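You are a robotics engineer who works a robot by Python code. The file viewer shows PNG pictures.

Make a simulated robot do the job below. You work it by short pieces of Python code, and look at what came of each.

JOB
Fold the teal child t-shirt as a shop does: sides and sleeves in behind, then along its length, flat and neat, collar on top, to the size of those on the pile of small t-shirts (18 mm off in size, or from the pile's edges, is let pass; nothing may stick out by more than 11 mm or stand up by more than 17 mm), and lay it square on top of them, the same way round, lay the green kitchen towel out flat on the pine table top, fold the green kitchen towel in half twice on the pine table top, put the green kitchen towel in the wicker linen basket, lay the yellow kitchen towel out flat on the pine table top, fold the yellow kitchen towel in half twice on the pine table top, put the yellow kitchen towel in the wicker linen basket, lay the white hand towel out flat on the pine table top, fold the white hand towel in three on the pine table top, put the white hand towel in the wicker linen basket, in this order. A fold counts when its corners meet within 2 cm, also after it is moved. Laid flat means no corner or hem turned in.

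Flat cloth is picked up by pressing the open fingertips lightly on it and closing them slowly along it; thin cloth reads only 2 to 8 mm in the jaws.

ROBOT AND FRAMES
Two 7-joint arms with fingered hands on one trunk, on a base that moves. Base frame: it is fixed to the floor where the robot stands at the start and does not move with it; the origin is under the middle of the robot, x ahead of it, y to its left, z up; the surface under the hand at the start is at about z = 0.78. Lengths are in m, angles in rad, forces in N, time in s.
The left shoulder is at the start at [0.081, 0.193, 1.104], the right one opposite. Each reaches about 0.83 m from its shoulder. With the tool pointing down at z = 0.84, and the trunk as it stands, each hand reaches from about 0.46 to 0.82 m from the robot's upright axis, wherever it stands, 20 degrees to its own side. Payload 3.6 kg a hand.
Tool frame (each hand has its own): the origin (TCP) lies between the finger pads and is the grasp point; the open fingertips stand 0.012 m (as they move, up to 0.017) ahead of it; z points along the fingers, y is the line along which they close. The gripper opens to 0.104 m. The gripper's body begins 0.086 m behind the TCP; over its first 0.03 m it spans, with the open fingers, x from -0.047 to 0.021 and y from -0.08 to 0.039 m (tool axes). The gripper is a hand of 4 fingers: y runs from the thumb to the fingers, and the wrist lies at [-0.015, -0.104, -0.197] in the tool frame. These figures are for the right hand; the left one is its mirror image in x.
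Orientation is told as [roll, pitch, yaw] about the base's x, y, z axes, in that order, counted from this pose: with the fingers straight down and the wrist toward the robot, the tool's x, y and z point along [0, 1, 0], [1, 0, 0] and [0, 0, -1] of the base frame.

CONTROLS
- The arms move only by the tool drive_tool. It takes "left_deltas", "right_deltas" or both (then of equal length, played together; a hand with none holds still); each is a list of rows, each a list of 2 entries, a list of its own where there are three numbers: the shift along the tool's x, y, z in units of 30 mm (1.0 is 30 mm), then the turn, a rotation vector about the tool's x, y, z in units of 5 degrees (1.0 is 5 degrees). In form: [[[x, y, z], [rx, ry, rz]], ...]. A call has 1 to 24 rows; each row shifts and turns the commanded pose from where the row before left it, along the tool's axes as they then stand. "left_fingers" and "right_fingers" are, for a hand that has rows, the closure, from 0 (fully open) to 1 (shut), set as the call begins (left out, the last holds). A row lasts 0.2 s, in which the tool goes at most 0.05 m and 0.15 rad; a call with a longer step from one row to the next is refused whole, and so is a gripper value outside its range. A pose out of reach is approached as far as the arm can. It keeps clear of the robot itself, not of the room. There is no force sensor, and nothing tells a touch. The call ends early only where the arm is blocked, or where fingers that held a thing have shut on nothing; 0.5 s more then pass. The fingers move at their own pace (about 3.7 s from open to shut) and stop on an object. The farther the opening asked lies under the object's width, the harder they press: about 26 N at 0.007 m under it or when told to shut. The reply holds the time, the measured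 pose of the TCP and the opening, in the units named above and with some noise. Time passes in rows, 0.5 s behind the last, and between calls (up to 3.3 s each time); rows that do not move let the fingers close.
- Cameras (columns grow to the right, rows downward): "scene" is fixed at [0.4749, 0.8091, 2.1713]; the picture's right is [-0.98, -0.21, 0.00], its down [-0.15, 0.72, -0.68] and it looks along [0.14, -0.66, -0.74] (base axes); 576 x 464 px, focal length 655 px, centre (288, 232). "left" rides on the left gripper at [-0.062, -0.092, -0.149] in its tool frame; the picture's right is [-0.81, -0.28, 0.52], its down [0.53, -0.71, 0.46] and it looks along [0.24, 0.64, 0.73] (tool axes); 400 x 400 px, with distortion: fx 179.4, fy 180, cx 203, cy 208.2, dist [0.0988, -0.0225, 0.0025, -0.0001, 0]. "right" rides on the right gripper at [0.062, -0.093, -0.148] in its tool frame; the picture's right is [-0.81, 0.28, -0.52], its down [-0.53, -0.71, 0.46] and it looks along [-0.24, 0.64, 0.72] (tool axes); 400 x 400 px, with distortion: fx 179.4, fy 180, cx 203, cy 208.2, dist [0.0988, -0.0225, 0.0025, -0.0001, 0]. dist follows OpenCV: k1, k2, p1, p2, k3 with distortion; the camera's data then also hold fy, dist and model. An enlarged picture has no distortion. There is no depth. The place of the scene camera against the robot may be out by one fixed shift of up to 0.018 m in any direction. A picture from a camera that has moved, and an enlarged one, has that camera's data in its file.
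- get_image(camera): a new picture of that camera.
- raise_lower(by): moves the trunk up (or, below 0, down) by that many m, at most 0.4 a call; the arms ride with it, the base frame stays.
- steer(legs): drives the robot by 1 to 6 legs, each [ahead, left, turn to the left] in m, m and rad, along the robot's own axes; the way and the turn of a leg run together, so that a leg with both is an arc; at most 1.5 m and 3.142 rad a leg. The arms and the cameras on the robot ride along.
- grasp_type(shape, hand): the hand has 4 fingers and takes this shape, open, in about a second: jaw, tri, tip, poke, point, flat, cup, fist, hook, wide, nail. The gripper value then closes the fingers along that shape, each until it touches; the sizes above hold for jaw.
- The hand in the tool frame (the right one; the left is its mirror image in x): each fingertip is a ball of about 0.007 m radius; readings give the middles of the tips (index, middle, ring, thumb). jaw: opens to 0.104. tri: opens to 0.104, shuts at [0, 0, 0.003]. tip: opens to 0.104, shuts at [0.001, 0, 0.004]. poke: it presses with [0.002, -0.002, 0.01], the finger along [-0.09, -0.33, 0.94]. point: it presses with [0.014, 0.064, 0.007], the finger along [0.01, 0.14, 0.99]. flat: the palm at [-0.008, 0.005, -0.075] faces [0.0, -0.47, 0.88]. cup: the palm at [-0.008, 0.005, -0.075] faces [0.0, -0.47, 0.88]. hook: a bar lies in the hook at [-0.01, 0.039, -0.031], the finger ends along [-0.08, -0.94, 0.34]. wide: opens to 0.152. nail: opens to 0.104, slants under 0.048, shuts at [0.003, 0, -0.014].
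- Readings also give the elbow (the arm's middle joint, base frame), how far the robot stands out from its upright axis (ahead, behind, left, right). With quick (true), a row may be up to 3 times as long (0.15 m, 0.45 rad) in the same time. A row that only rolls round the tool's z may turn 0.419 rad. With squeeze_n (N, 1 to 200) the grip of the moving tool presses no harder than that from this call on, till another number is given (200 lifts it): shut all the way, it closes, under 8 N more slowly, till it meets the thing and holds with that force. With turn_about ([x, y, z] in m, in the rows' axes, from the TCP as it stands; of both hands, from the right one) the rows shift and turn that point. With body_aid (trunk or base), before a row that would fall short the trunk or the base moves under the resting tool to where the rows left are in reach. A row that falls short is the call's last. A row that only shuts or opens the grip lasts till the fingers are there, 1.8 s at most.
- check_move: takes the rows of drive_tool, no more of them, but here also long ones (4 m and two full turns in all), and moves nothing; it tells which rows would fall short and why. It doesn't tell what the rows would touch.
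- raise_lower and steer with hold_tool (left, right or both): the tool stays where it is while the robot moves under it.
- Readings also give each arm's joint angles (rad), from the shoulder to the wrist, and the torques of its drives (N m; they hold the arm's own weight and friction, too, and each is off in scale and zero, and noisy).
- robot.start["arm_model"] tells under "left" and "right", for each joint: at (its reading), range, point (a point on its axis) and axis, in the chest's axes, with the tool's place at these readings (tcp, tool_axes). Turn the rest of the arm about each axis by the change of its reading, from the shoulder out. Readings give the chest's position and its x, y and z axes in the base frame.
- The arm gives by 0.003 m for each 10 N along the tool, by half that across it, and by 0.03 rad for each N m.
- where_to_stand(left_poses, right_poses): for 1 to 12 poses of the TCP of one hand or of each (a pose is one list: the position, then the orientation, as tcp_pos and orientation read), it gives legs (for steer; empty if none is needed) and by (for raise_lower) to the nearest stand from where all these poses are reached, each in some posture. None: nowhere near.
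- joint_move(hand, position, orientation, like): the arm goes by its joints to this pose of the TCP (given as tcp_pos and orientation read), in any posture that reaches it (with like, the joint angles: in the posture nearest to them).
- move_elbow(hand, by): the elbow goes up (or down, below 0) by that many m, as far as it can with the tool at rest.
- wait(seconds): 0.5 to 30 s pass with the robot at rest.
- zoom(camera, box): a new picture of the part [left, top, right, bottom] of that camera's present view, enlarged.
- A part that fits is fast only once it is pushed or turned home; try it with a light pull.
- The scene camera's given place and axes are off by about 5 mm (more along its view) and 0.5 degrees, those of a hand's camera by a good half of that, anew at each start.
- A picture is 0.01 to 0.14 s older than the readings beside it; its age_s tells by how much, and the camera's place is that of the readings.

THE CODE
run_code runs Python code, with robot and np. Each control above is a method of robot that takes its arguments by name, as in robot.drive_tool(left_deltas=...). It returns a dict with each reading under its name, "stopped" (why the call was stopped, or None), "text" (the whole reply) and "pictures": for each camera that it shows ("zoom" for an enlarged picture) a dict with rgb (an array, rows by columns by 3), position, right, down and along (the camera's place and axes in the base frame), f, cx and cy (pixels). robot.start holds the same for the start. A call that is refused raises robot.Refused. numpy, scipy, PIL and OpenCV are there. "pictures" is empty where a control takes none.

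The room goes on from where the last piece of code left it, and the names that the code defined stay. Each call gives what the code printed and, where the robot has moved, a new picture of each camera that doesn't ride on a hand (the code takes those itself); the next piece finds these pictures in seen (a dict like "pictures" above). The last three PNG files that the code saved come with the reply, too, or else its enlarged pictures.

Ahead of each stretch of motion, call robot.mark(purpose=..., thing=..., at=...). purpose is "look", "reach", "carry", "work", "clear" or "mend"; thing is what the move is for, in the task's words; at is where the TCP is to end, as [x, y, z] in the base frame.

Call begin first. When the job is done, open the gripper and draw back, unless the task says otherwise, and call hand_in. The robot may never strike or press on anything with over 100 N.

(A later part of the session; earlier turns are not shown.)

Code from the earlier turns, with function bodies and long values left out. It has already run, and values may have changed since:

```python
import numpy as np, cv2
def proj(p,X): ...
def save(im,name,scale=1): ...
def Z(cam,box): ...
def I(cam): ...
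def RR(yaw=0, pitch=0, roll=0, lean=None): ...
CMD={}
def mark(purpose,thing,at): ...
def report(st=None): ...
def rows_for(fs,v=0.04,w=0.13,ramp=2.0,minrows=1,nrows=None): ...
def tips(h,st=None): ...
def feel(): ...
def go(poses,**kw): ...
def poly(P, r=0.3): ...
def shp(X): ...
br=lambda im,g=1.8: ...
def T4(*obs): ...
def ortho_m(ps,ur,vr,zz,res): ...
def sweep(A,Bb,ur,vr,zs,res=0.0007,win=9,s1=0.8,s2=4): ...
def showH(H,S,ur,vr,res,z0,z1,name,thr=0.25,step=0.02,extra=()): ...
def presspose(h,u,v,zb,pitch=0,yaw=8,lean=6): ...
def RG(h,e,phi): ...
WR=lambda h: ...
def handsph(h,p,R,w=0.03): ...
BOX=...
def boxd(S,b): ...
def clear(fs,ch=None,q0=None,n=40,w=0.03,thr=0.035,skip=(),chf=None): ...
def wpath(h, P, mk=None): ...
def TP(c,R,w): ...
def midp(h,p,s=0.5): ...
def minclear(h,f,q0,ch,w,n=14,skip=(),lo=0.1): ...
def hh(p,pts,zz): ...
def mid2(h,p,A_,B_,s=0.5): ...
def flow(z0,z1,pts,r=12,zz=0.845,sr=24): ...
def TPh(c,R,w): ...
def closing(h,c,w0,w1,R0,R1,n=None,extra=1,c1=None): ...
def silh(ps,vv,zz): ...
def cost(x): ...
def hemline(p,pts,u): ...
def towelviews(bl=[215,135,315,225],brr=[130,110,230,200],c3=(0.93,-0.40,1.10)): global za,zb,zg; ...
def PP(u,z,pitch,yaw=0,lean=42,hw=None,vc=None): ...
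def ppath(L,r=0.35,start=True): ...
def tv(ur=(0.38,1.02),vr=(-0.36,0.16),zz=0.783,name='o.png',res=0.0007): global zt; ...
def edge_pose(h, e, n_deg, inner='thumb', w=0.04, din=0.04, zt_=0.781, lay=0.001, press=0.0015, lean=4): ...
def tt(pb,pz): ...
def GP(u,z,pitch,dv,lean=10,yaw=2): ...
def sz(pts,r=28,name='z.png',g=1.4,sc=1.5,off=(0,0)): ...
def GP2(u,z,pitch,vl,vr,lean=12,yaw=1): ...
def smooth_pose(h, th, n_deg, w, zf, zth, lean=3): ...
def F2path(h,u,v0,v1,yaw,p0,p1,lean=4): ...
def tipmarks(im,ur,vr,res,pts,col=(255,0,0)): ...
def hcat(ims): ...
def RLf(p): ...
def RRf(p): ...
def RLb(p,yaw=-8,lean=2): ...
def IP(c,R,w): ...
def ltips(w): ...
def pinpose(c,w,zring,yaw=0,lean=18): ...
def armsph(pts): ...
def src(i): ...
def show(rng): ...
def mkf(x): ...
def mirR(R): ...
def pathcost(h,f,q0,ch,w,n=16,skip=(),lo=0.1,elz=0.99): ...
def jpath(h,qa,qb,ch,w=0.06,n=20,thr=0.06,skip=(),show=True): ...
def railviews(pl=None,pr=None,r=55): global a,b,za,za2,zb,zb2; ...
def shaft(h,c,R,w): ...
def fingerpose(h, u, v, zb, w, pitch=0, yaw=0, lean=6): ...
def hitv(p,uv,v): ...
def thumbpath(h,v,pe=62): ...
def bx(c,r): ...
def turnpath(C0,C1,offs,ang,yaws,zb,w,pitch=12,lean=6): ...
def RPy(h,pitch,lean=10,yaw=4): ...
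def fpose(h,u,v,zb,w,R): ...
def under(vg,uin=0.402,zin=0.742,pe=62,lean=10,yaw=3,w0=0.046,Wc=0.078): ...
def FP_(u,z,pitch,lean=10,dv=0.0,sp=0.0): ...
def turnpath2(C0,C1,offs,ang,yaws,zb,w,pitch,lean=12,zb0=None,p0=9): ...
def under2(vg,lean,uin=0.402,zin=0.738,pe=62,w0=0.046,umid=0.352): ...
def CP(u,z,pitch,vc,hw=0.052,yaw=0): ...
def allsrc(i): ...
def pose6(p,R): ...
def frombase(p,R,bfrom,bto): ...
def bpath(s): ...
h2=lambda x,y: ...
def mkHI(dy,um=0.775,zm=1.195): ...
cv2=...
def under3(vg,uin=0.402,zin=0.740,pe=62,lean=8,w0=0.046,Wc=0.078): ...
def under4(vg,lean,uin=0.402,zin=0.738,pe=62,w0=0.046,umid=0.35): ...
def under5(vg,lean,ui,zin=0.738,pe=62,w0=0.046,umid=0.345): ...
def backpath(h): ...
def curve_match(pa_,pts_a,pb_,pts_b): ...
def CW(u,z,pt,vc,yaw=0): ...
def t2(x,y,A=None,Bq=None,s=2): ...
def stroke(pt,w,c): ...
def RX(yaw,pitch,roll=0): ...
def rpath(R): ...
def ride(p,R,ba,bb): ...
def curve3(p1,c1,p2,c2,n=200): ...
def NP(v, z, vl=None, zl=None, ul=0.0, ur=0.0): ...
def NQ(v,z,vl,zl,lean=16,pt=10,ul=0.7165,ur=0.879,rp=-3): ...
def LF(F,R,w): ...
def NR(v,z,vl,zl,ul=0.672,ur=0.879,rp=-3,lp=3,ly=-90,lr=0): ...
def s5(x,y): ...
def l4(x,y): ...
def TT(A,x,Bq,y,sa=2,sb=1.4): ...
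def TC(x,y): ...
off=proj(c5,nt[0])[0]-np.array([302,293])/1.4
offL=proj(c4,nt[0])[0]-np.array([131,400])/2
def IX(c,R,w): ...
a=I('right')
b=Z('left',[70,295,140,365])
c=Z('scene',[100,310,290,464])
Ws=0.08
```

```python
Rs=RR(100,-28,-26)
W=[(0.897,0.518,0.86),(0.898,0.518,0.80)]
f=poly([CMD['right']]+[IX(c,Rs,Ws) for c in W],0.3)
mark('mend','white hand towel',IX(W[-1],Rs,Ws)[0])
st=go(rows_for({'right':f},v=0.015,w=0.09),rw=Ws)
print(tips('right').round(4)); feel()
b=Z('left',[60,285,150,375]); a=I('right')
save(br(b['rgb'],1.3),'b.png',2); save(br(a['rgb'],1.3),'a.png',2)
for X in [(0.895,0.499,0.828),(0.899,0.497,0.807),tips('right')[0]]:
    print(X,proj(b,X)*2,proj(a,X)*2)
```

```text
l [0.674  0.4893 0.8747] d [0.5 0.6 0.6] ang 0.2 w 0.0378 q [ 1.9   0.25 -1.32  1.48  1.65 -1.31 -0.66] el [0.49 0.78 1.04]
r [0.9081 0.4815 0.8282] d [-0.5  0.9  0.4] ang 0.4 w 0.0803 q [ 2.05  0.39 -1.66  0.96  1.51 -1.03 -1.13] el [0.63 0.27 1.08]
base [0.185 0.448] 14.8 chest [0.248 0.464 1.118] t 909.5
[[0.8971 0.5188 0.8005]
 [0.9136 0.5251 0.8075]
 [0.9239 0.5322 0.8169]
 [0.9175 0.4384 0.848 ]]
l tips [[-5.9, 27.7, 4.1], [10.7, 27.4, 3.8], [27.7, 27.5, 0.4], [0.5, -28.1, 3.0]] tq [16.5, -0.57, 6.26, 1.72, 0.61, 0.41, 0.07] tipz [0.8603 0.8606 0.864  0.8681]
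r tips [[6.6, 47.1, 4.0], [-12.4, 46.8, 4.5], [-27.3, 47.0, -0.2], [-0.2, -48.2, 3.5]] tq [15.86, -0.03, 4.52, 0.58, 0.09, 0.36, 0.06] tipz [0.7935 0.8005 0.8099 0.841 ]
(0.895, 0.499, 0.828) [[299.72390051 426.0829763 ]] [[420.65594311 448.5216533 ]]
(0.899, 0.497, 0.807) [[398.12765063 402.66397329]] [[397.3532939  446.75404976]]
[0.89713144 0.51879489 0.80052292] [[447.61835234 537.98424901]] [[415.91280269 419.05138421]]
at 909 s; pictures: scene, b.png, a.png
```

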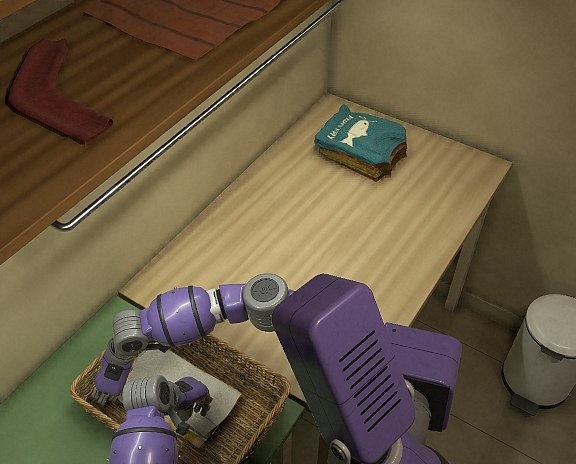

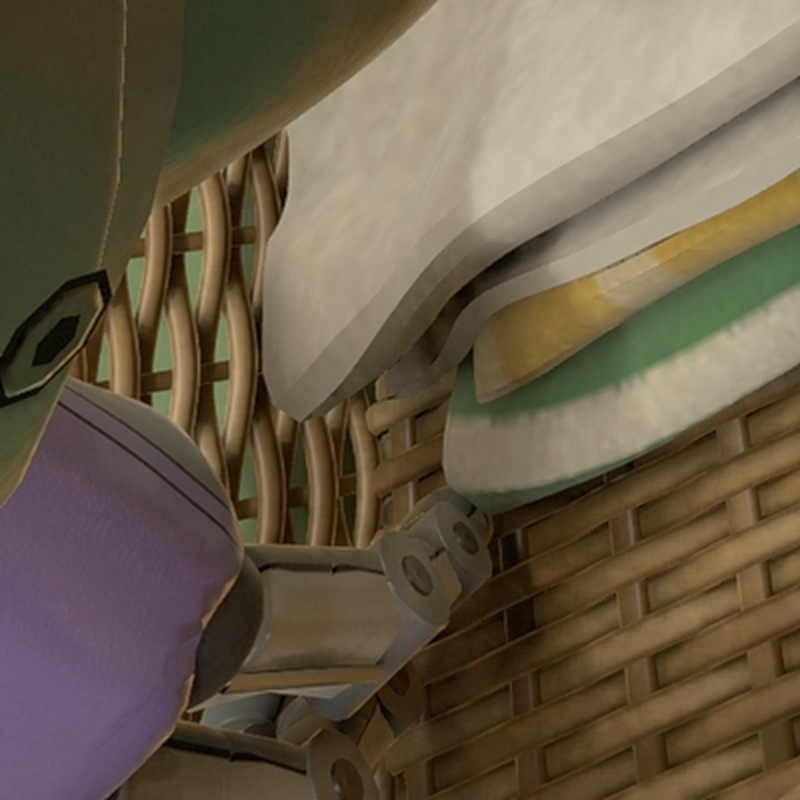

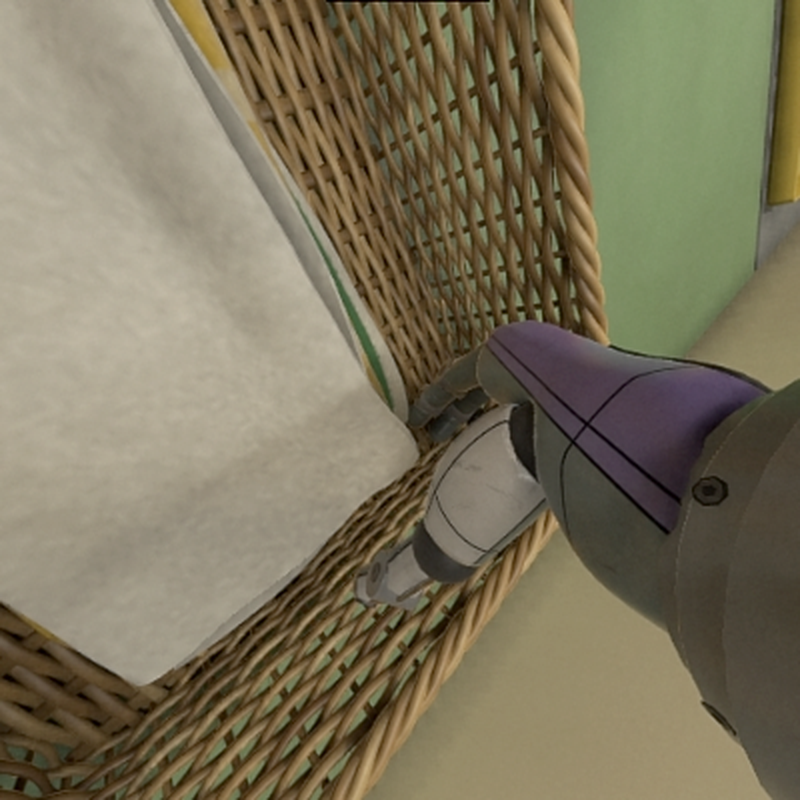

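```python
W=[(0.899,0.513,0.7955),(0.899,0.488,0.7955),(0.899,0.488,0.806)]
f=poly([CMD['right']]+[IX(c,Rs,Ws) for c in W],0.25)
mark('mend','white hand towel',IX(W[-1],Rs,Ws)[0])
st=go(rows_for({'right':f},v=0.006,w=0.09))
print(tips('right').round(4)); feel()
b=Z('left',[60,285,150,375]); a=I('right')
save(br(b['rgb'],1.3),'b.png',2); save(br(a['rgb'],1.3),'a.png',2)
for X in [(0.895,0.499,0.828),(0.899,0.497,0.807),tips('right')[0]]:
    print(X,proj(b,X)*2,proj(a,X)*2)
```

```text
l [0.674  0.4893 0.8747] d [0.5 0.6 0.6] ang 0.2 w 0.0378 q [ 1.9   0.25 -1.32  1.48  1.65 -1.31 -0.66] el [0.5  0.78 1.04]
r [0.9094 0.4512 0.8338] d [-0.2  0.6  0. ] ang 0.1 w 0.0796 q [ 2.08  0.47 -1.69  1.04  1.53 -1.02 -1.14] el [0.62 0.24 1.09]
base [0.185 0.448] 14.8 chest [0.248 0.464 1.117] t 911.5
[[0.8985 0.4884 0.8059]
 [0.915  0.4948 0.813 ]
 [0.9252 0.5019 0.8224]
 [0.9187 0.4082 0.8538]]
l tips [[-5.9, 27.7, 4.1], [10.7, 27.4, 3.8], [27.7, 27.5, 0.4], [0.5, -28.1, 3.0]] tq [16.49, -0.8, 6.19, 1.61, 0.59, 0.45, 0.08] tipz [0.8603 0.8606 0.864  0.8681]
r tips [[6.6, 47.1, 4.0], [-12.4, 46.8, 4.5], [-27.3, 47.0, -0.2], [-0.2, -48.2, 3.5]] tq [15.69, 0.25, 4.62, 0.47, 0.03, 0.26, 0.11] tipz [0.7989 0.806  0.8154 0.8468]
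(0.895, 0.499, 0.828) [[299.54025188 426.19520323]] [[451.37415489 409.99845843]]
(0.899, 0.497, 0.807) [[397.954052   402.76631369]] [[427.26185383 411.27157898]]
[0.89854394 0.48836547 0.80590778] [[402.50135957 345.8366886 ]] [[415.95011846 418.74015964]]
at 912 s; pictures: scene, b.png, a.png
```

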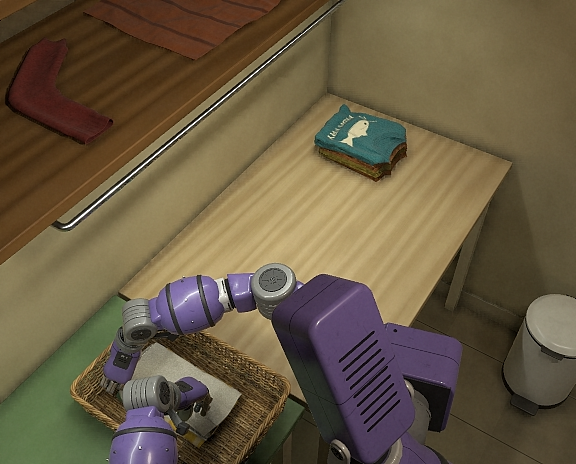

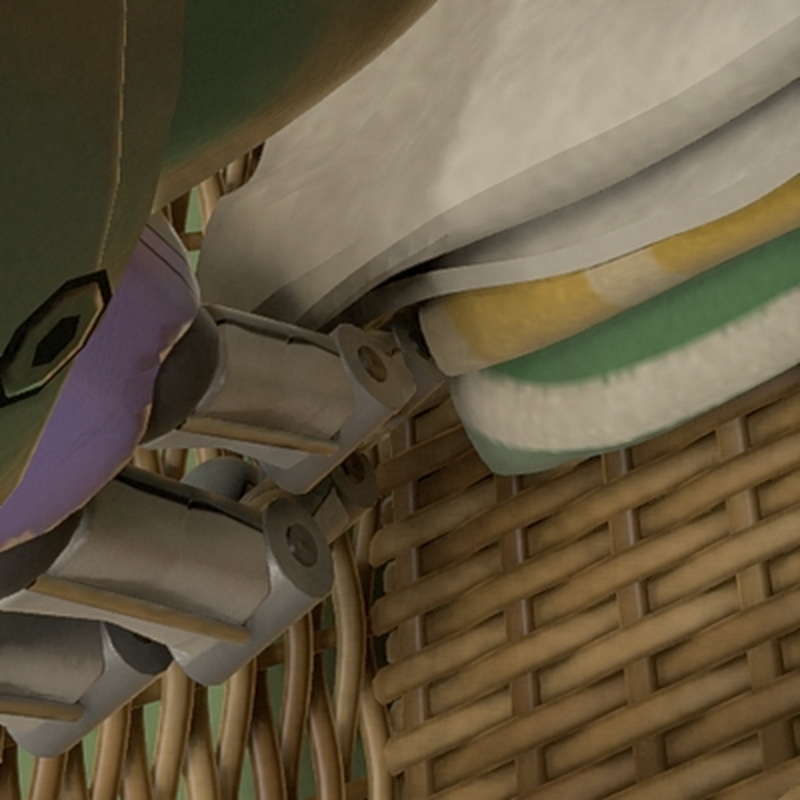

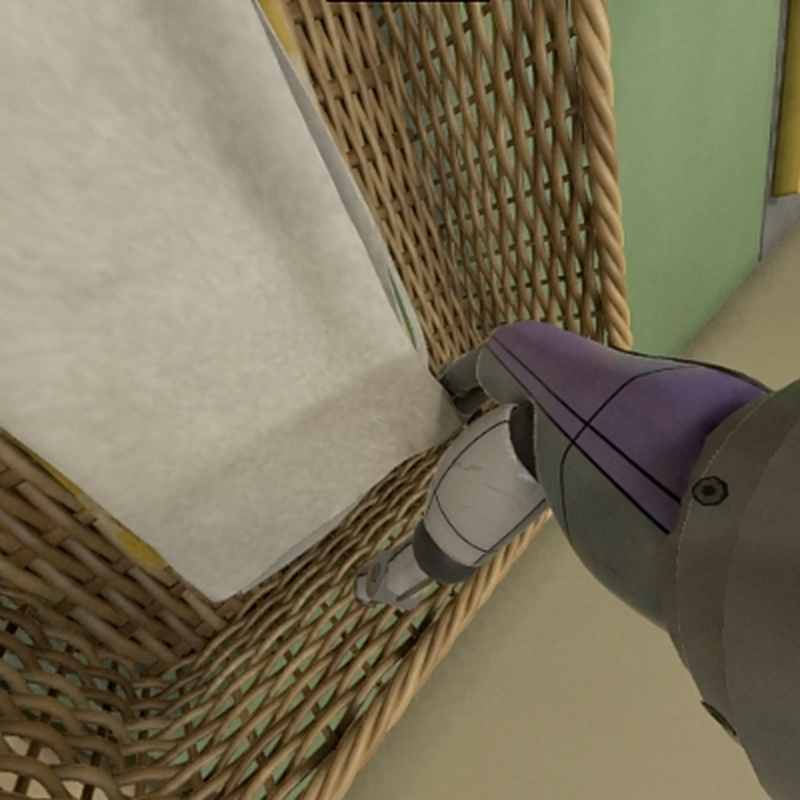

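```python
W=[(0.902,0.491,0.818),(0.903,0.522,0.820),(0.900,0.535,0.835)]
f=poly([CMD['right']]+[IX(c,Rs,Ws) for c in W],0.25)
clear({'right':f},w=Ws,thr=0.02)
mark('mend','white hand towel',IX(W[-1],Rs,Ws)[0])
st=go(rows_for({'right':f},v=0.006,w=0.09))
print(tips('right').round(4)); feel()
b=Z('left',[60,285,150,375]); a=I('right')
save(br(b['rgb'],1.3),'b.png',2); save(br(a['rgb'],1.3),'a.png',2)
for X in [(0.895,0.499,0.828),(0.899,0.497,0.807),tips('right')[0]]:
    print(X,proj(b,X)*2,proj(a,X)*2)
```

```text
right err 0.0 margin 0.63 (1.0, 4) q [ 2.12  0.34 -1.67  0.93  1.55 -1.07 -1.13] el [0.63 0.28 1.1 ] | bskL 0.010@1.00#5, bskF -0.002@0.65#2
l [0.674  0.4893 0.8747] d [0.5 0.6 0.6] ang 0.2 w 0.0378 q [ 1.9   0.25 -1.32  1.48  1.65 -1.31 -0.66] el [0.5  0.78 1.04]
r [0.9105 0.4982 0.8628] d [-0.   0.7  0. ] ang 0.1 w 0.0796 q [ 2.11  0.34 -1.65  0.92  1.53 -1.08 -1.13] el [0.63 0.29 1.1 ]
base [0.185 0.448] 14.8 chest [0.248 0.464 1.117] t 915.0
[[0.8997 0.5354 0.8349]
 [0.9161 0.5418 0.842 ]
 [0.9264 0.549  0.8514]
 [0.9199 0.4552 0.8828]]
l tips [[-5.9, 27.7, 4.1], [10.7, 27.4, 3.8], [27.7, 27.5, 0.4], [0.5, -28.1, 3.0]] tq [16.56, -0.51, 6.37, 1.65, 0.6, 0.45, 0.08] tipz [0.8603 0.8606 0.864  0.8681]
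r tips [[6.6, 47.1, 4.0], [-12.4, 46.8, 4.5], [-27.3, 47.0, -0.2], [-0.2, -48.2, 3.5]] tq [16.28, 0.24, 4.37, 0.57, 0.02, 0.35, 0.1] tipz [0.8279 0.835  0.8444 0.8758]
(0.895, 0.499, 0.828) [[299.00804187 426.33549481]] [[360.42513485 448.05234761]]
(0.899, 0.497, 0.807) [[397.48614813 402.89524645]] [[343.83778227 446.34254657]]
[0.89971098 0.53541266 0.83490778] [[238.97814144 726.02695309]] [[415.89789764 418.92382452]]
at 915 s; pictures: scene, b.png, a.png
```

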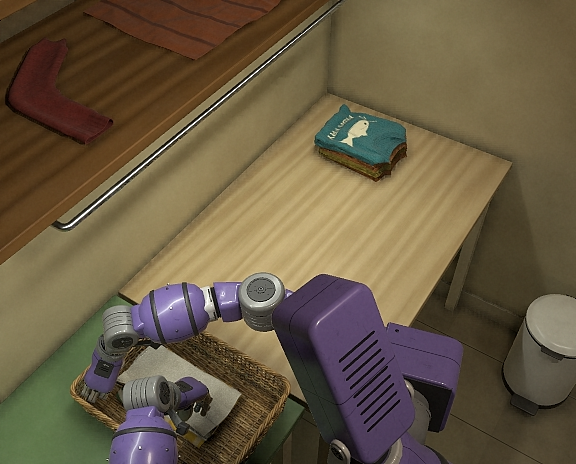

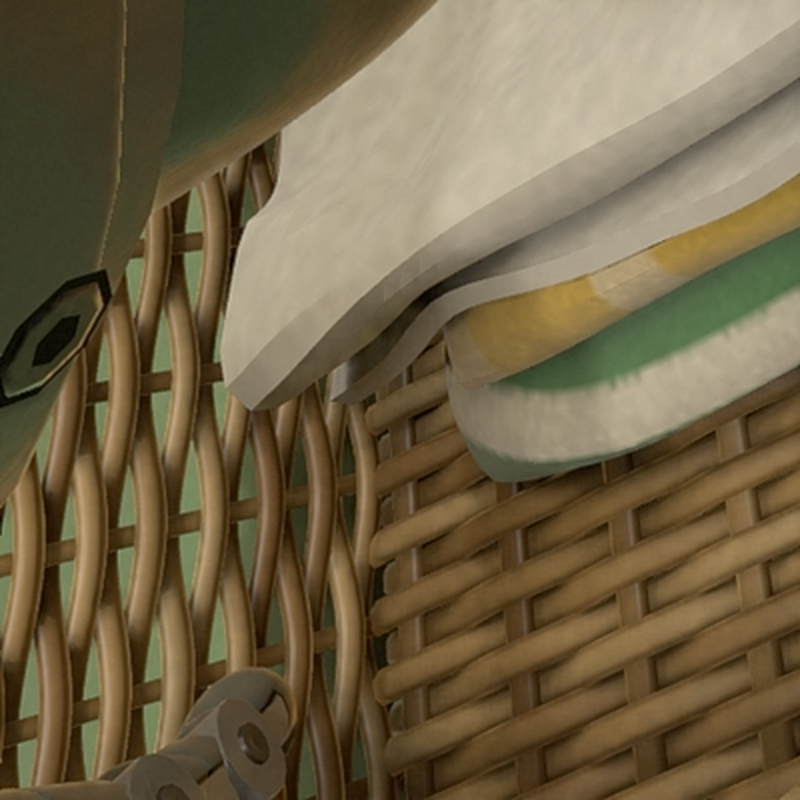

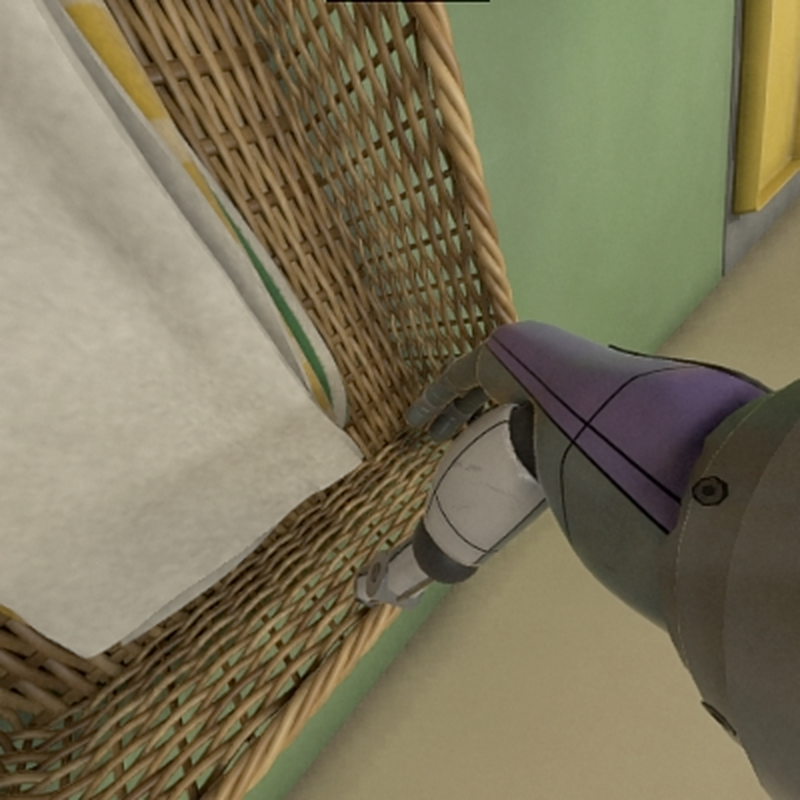

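```python
b=Z('left',[80,315,120,355]); c=Z('scene',[105,365,145,405]); a=Z('right',[150,200,200,250])
save(br(b['rgb'],1.3),'b.png',2); save(br(c['rgb'],1.6),'c.png',2); save(br(a['rgb'],1.3),'a.png',2)
print(b['rgb'].shape,c['rgb'].shape,b['f'],b['position'],c['f'])
for X in [(0.895,0.499,0.828),(0.899,0.497,0.807),(0.899,0.497,0.817),(0.899,0.497,0.837)]:
    print(X,proj(b,X)*2,proj(c,X)*2,proj(a,X)*2)
print(offL,off)
```

```text
(400, 400, 3) (464, 576, 3) 1890.5 [0.61185121 0.56507588 1.03444121] 7600.0
(0.895, 0.499, 0.828) [[271.46007256 354.98233409]] [[416.91932568 440.68543021]] [[480.91058987 385.51694226]]
(0.899, 0.497, 0.807) [[492.38431595 302.39684753]] [[440.8519699  513.19116133]] [[348.1432046  371.42363836]]
(0.899, 0.497, 0.817) [[372.84381722 321.90134979]] [[421.95670042 462.34064284]] [[410.52551725 405.25916711]]
(0.899, 0.497, 0.837) [[112.02173575 364.45767951]] [[383.60964546 359.14192266]] [[550.15416898 480.99232062]]
[-5.66034421  5.632839  ] [32.17691371  7.70180866]
at 915 s; pictures: b.png, c.png, a.png
```

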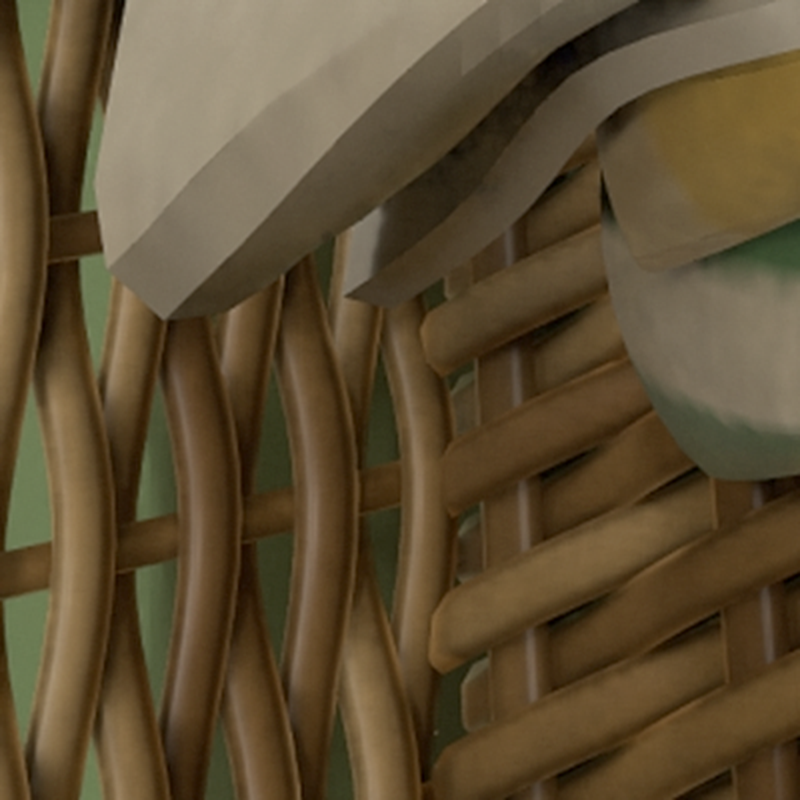

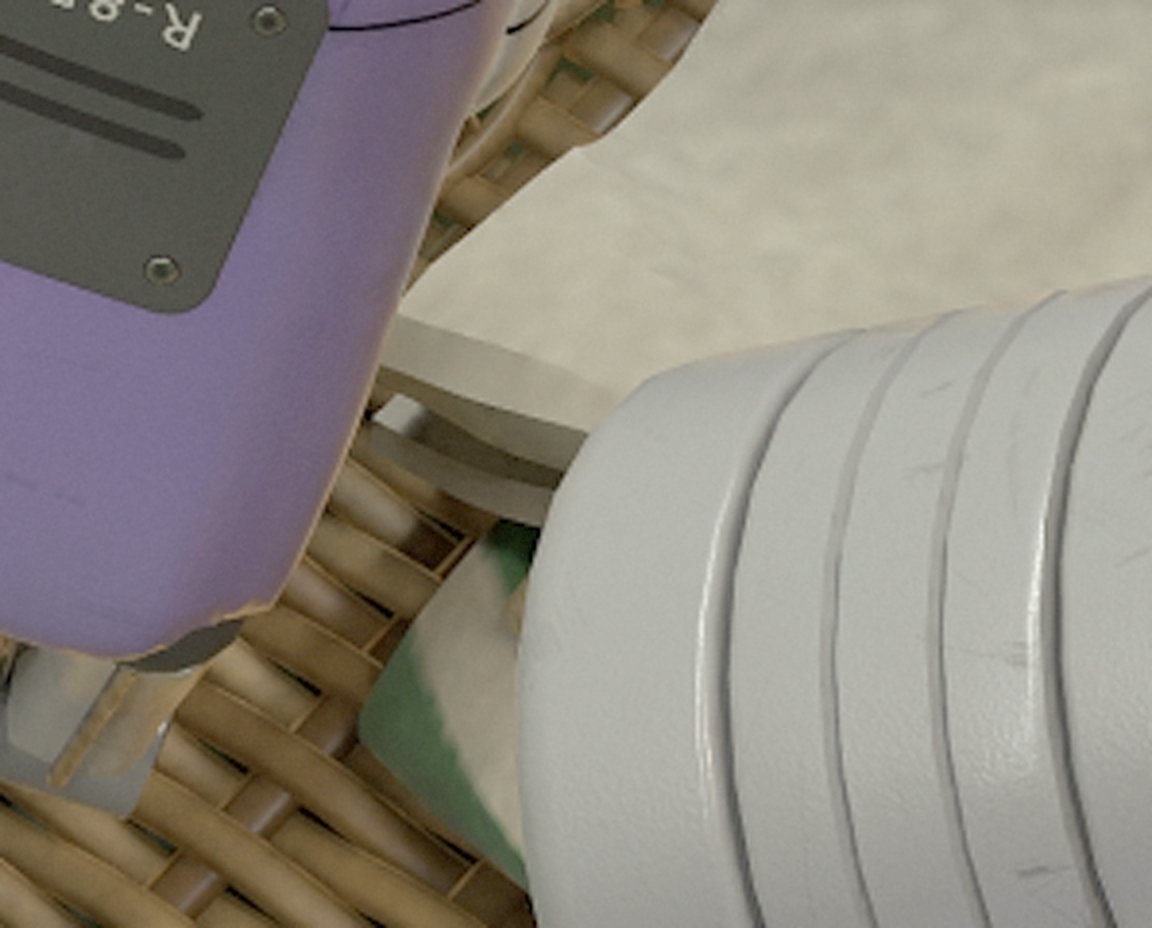

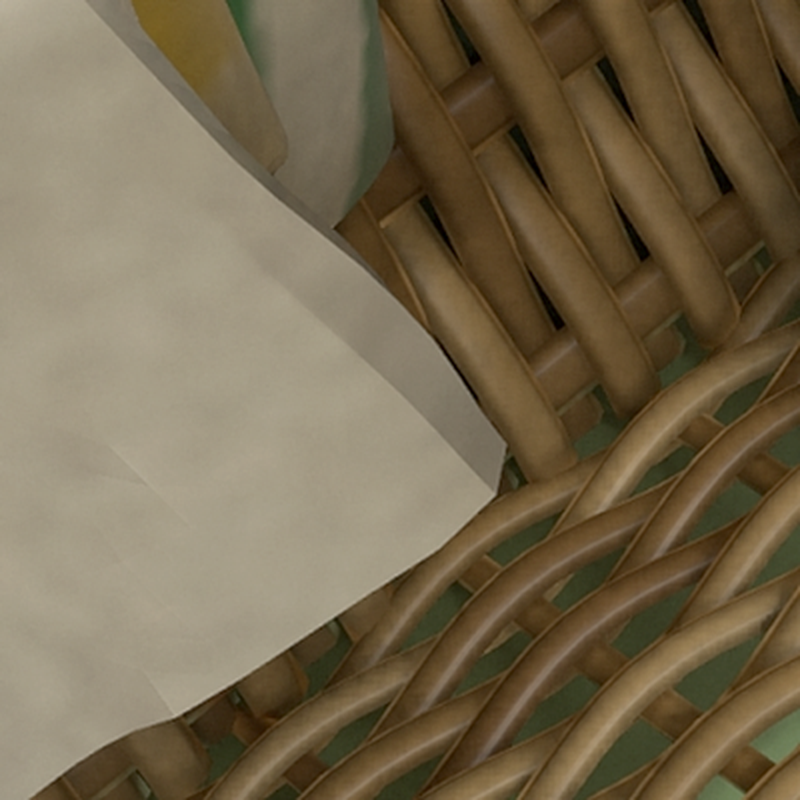

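```python
h2=lambda x:tuple(np.array(x)/2)
nose=T4((b,h2((165,320))),(a,h2((505,448)))); print('nose',nose)
nose2=T4((b,h2((110,268))),(a,h2((495,495)))); print('nose top',nose2)
bot=T4((b,h2((368,303))),(c,h2((368,433)))); print('bot',bot)
gr=T4((b,h2((712,476))),(c,h2((360,735)))); print('green',gr)
gr2=T4((b,h2((712,476))),(a,h2((392,160)))); print('green2',gr2)
ye=T4((b,h2((650,270))),(a,h2((287,165)))); print('yellow',ye)
print(proj(c,nose[0])*2,proj(c,nose2[0])*2, proj(a,bot[0])*2)
print(nose[0]-bot[0],np.linalg.norm(nose[0]-bot[0]))
```

```text
nose (array([0.8953, 0.4957, 0.8358]), [[-0.7, 0.8], [-0.8, -0.1]])
nose top (array([0.8948, 0.4921, 0.8402]), [[-1.2, 1.4], [-1.4, -0.2]])
bot (array([0.9109, 0.4937, 0.8081]), [[1.9, 6.1], [2.8, -4.0]])
green (array([0.8996, 0.5125, 0.7876]), [[3.3, 7.0], [2.8, -5.4]])
green2 (array([0.8935, 0.5127, 0.7934]), [[-0.7, 1.1], [-1.0, -0.1]])
yellow (array([0.8816, 0.5009, 0.8077]), [[-1.2, 1.8], [-1.8, -0.2]])
[[422.96556048 373.84837758]] [[443.70617454 326.17573296]] [[393.3303565  516.54429991]]
[-0.0156  0.002   0.0277] 0.031853571228356775
at 915 s; pictures: none, as the robot has not moved
```

```python
og=(proj(c,gr2[0])*2)[0]-np.array((360,735)); print('offset green',og)
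print('nose top',(proj(c,nose2[0])*2)[0]-np.array((398,314)))
for o in [og,np.array((45,12)),np.array((45,5))]:
    bot=T4((b,h2((368,303))),(c,h2(np.array((368,433))+o))); d=nose[0]-bot[0]; print('bot',bot,d.round(4),np.linalg.norm(d).round(4))
```

```text
offset green [38.25325955 -8.0870624 ]
nose top [45.70617454 12.17573296]
bot (array([0.9057, 0.4937, 0.8124]), [[-0.8, -2.6], [-1.2, 1.7]]) [-0.0104  0.002   0.0234] 0.0257
bot (array([0.9024, 0.4951, 0.8147]), [[0.5, 1.5], [0.7, -1.0]]) [-0.0071  0.0006  0.0211] 0.0223
bot (array([0.9032, 0.4946, 0.8142]), [[-0.1, -0.4], [-0.2, 0.2]]) [-0.0079  0.0011  0.0216] 0.023
at 915 s; pictures: none, as the robot has not moved
```

```python
b2=Z('left',[60,260,180,380])
# side ortho on plane v=const
def side(p,v,ur=(0.76,0.93),zr=(0.78,0.86),res=0.00015):
    U=np.arange(ur[0],ur[1],res); Zz=np.arange(zr[1],zr[0],-res)
    UU,ZZ_=np.meshgrid(U,Zz); X=np.stack([UU.ravel(),np.full(UU.size,v),ZZ_.ravel()],1)
    uv=proj(p,X).reshape(*UU.shape,2).astype(np.float32)
    im=cv2.remap(p['rgb'],uv[...,0],uv[...,1],cv2.INTER_CUBIC)
    im=br(im,1.4).copy()
    for u in np.arange(np.ceil(ur[0]*100)/100,ur[1],0.01):
        x=int((u-ur[0])/res); cv2.line(im,(x,0),(x,8),(255,255,0),1); cv2.putText(im,'%.2f'%u,(x-14,20),0,0.35,(255,255,0),1)
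    for z in np.arange(np.ceil(zr[0]*100)/100,zr[1],0.01):
        y=int((zr[1]-z)/res); cv2.line(im,(0,y),(im.shape[1],y),(0,255,255),1); cv2.putText(im,'%.2f'%z,(2,y-2),0,0.35,(255,255,0),1)
    return im
import cv2
save(side(b2,0.495),'s.png',1)
```

```text
at 915 s; pictures: s.png
```

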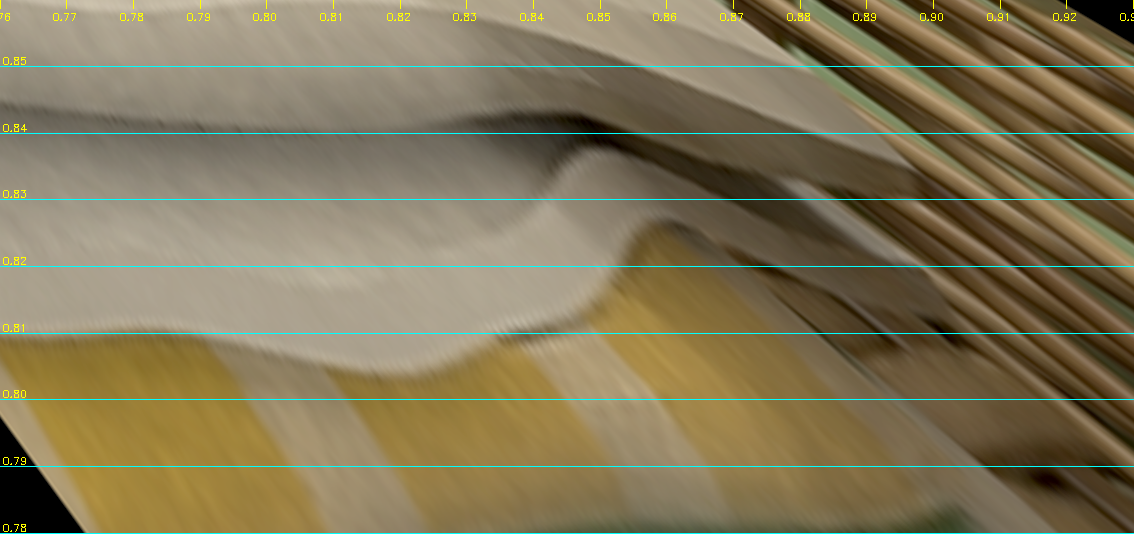

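```python
W=[(0.893,0.522,0.864),(0.884,0.487,0.862),(0.888,0.487,0.841)]
f=poly([CMD['right']]+[IX(c_,Rs,Ws) for c_ in W],0.35)
clear({'right':f},w=Ws,thr=0.02)
mark('mend','white hand towel',IX(W[-1],Rs,Ws)[0])
st=go(rows_for({'right':f},v=0.01,w=0.09))
print(tips('right').round(4)); feel()
b0=b
b=Z('left',[80,315,120,355]); c=Z('scene',[105,365,145,405]); a=Z('right',[170,180,240,250])
save(br(b['rgb'],1.3),'b.png',2); save(br(c['rgb'],1.6),'c.png',1.4); save(br(a['rgb'],1.3),'a.png',2)
```

```text
right err 0.0 margin 0.63 (0.0, 4) q [ 2.13  0.52 -1.66  1.14  1.52 -1.08 -1.09] el [0.62 0.23 1.1 ] | bskL 0.010@0.00#5, bskF 0.001@0.00#2
l [0.674  0.4893 0.8747] d [0.5 0.6 0.6] ang 0.2 w 0.0378 q [ 1.9   0.25 -1.32  1.48  1.65 -1.32 -0.66] el [0.5  0.78 1.04]
r [0.8988 0.4508 0.869 ] d [0.2 1.2 0.2] ang 0.1 w 0.0796 q [ 2.14  0.52 -1.67  1.14  1.53 -1.08 -1.09] el [0.62 0.23 1.1 ]
base [0.185 0.448] 14.8 chest [0.248 0.464 1.117] t 917.5
[[0.8879 0.488  0.8411]
 [0.9044 0.4944 0.8482]
 [0.9147 0.5015 0.8576]
 [0.9081 0.4078 0.889 ]]
l tips [[-5.9, 27.7, 4.1], [10.7, 27.4, 3.8], [27.7, 27.5, 0.4], [0.5, -28.1, 3.0]] tq [16.74, -1.03, 6.3, 1.62, 0.62, 0.41, 0.08] tipz [0.8603 0.8606 0.864  0.8681]
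r tips [[6.6, 47.1, 4.0], [-12.4, 46.8, 4.5], [-27.3, 47.0, -0.2], [-0.2, -48.2, 3.5]] tq [15.23, -0.37, 5.03, 0.41, -0.03, 0.44, 0.1] tipz [0.8341 0.8412 0.8506 0.882 ]
at 918 s; pictures: scene, b.png, c.png, a.png
```

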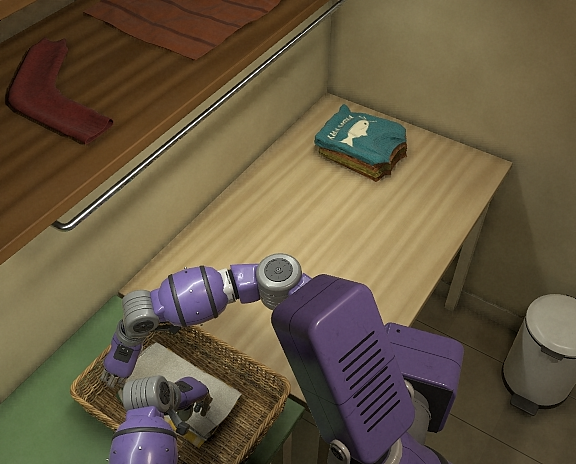

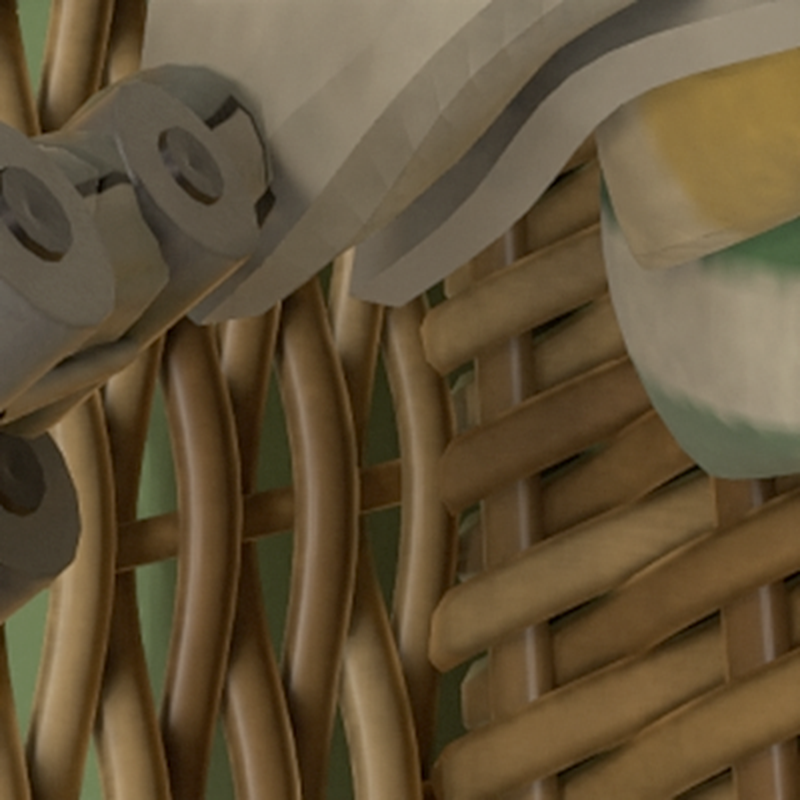

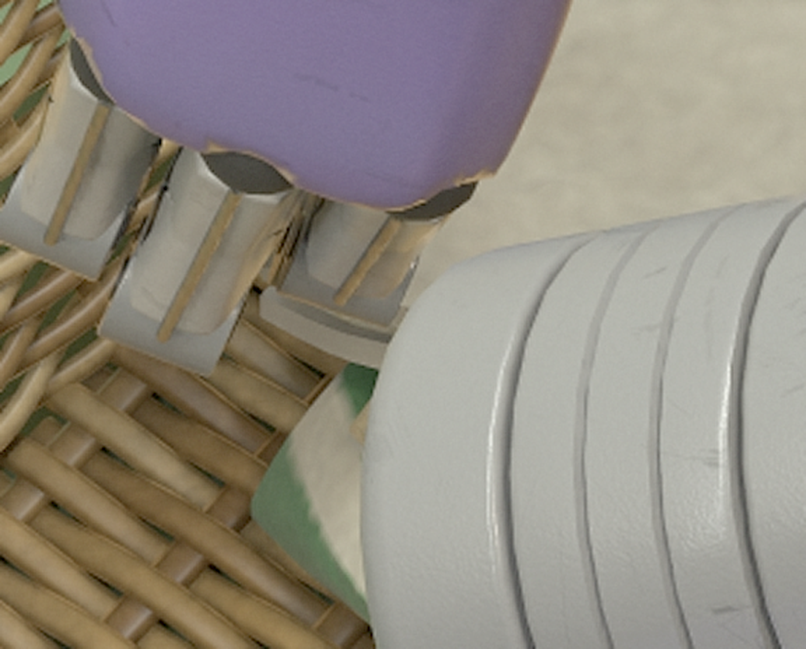

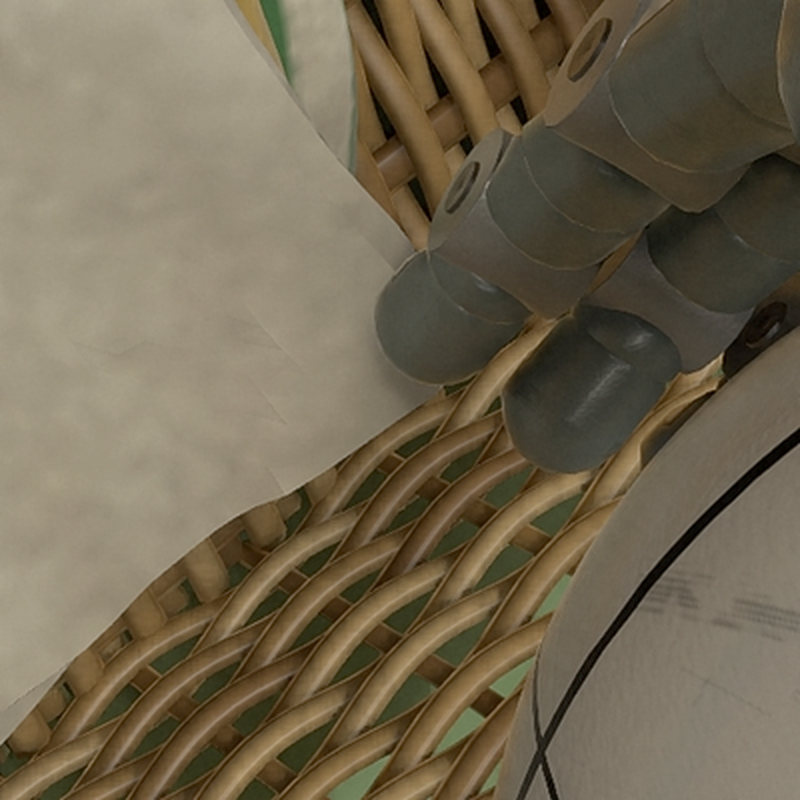

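```python
W=[(0.891,0.487,0.833)]
f=poly([CMD['right']]+[IX(c_,Rs,Ws) for c_ in W],0.35)
mark('mend','white hand towel',IX(W[-1],Rs,Ws)[0])
st=go(rows_for({'right':f},v=0.004,w=0.09),quiet=True)
print(tips('right').round(4)); feel()
b=Z('left',[80,315,120,355]); 
save(br(b['rgb'],1.3),'b.png',2)
```

```text
[[0.891  0.4872 0.8336]
 [0.9074 0.4937 0.8407]
 [0.9177 0.5008 0.8501]
 [0.9113 0.4071 0.8815]]
l tips [[-5.9, 27.7, 4.1], [10.7, 27.4, 3.8], [27.7, 27.5, 0.4], [0.5, -28.1, 3.0]] tq [16.67, -0.58, 6.47, 1.75, 0.57, 0.42, 0.07] tipz [0.8603 0.8606 0.864  0.8681]
r tips [[6.6, 47.1, 4.0], [-12.4, 46.8, 4.5], [-27.3, 47.0, -0.2], [-0.2, -48.2, 3.5]] tq [15.69, -0.09, 4.76, 0.83, 0.0, 0.38, 0.14] tipz [0.8266 0.8337 0.8431 0.8745]
at 919 s; pictures: scene, b.png
```

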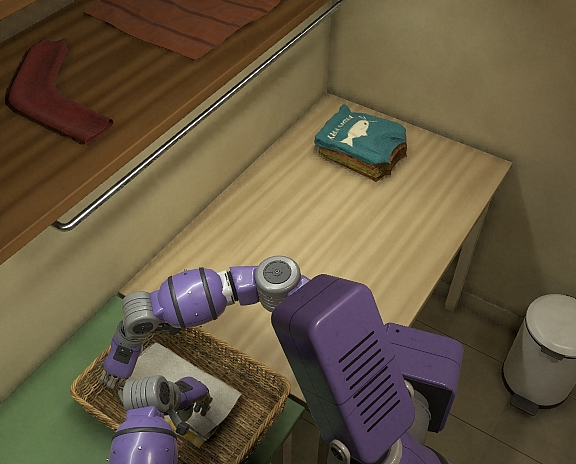

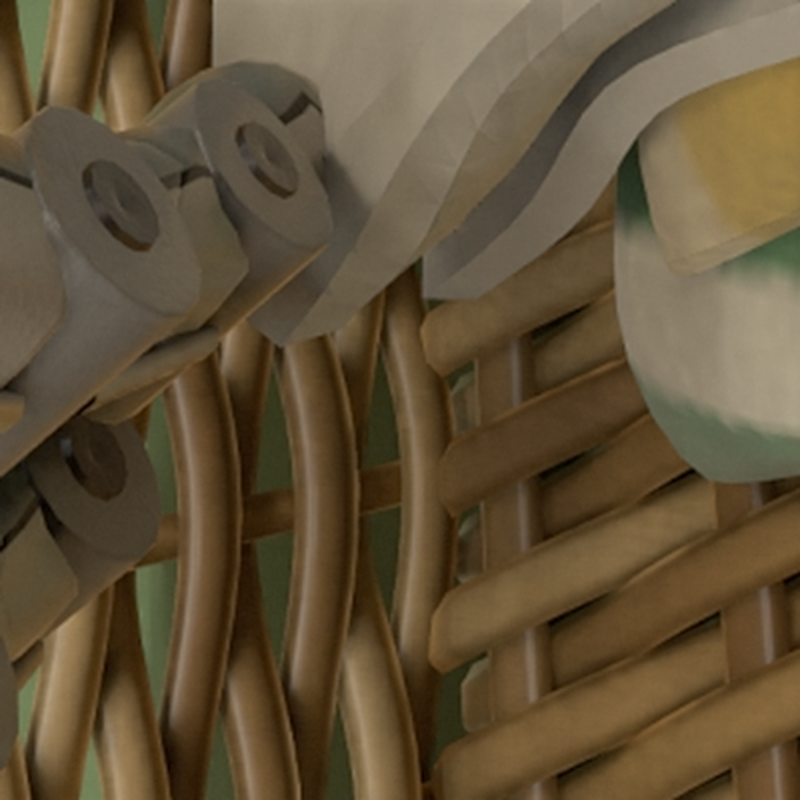

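```python
W=[(0.892,0.490,0.85),(0.885,0.535,0.885)]
f=poly([CMD['right']]+[IX(c_,Rs,Ws) for c_ in W],0.35)
clear({'right':f},w=Ws,thr=0.02)
mark('clear','white hand towel',IX(W[-1],Rs,Ws)[0])
st=go(rows_for({'right':f},v=0.01,w=0.09),quiet=True)
b=Z('left',[80,315,120,355]); c=Z('scene',[105,365,145,405]); pa=I('right'); q=proj(pa,(0.895,0.496,0.83))[0]; a=Z('right',[int(q[0])-20,int(q[1])-20,int(q[0])+20,int(q[1])+20])
save(br(b['rgb'],1.3),'b.png',2); save(br(c['rgb'],1.6),'c.png',2); save(br(a['rgb'],1.3),'a.png',2)
```

```text
right err 0.0 margin 0.75 (1.0, 4) q [ 2.21  0.39 -1.65  1.05  1.55 -1.16 -1.06] el [0.63 0.27 1.13] | bskF 0.009@0.38#2
at 921 s; pictures: scene, b.png, c.png, a.png
```

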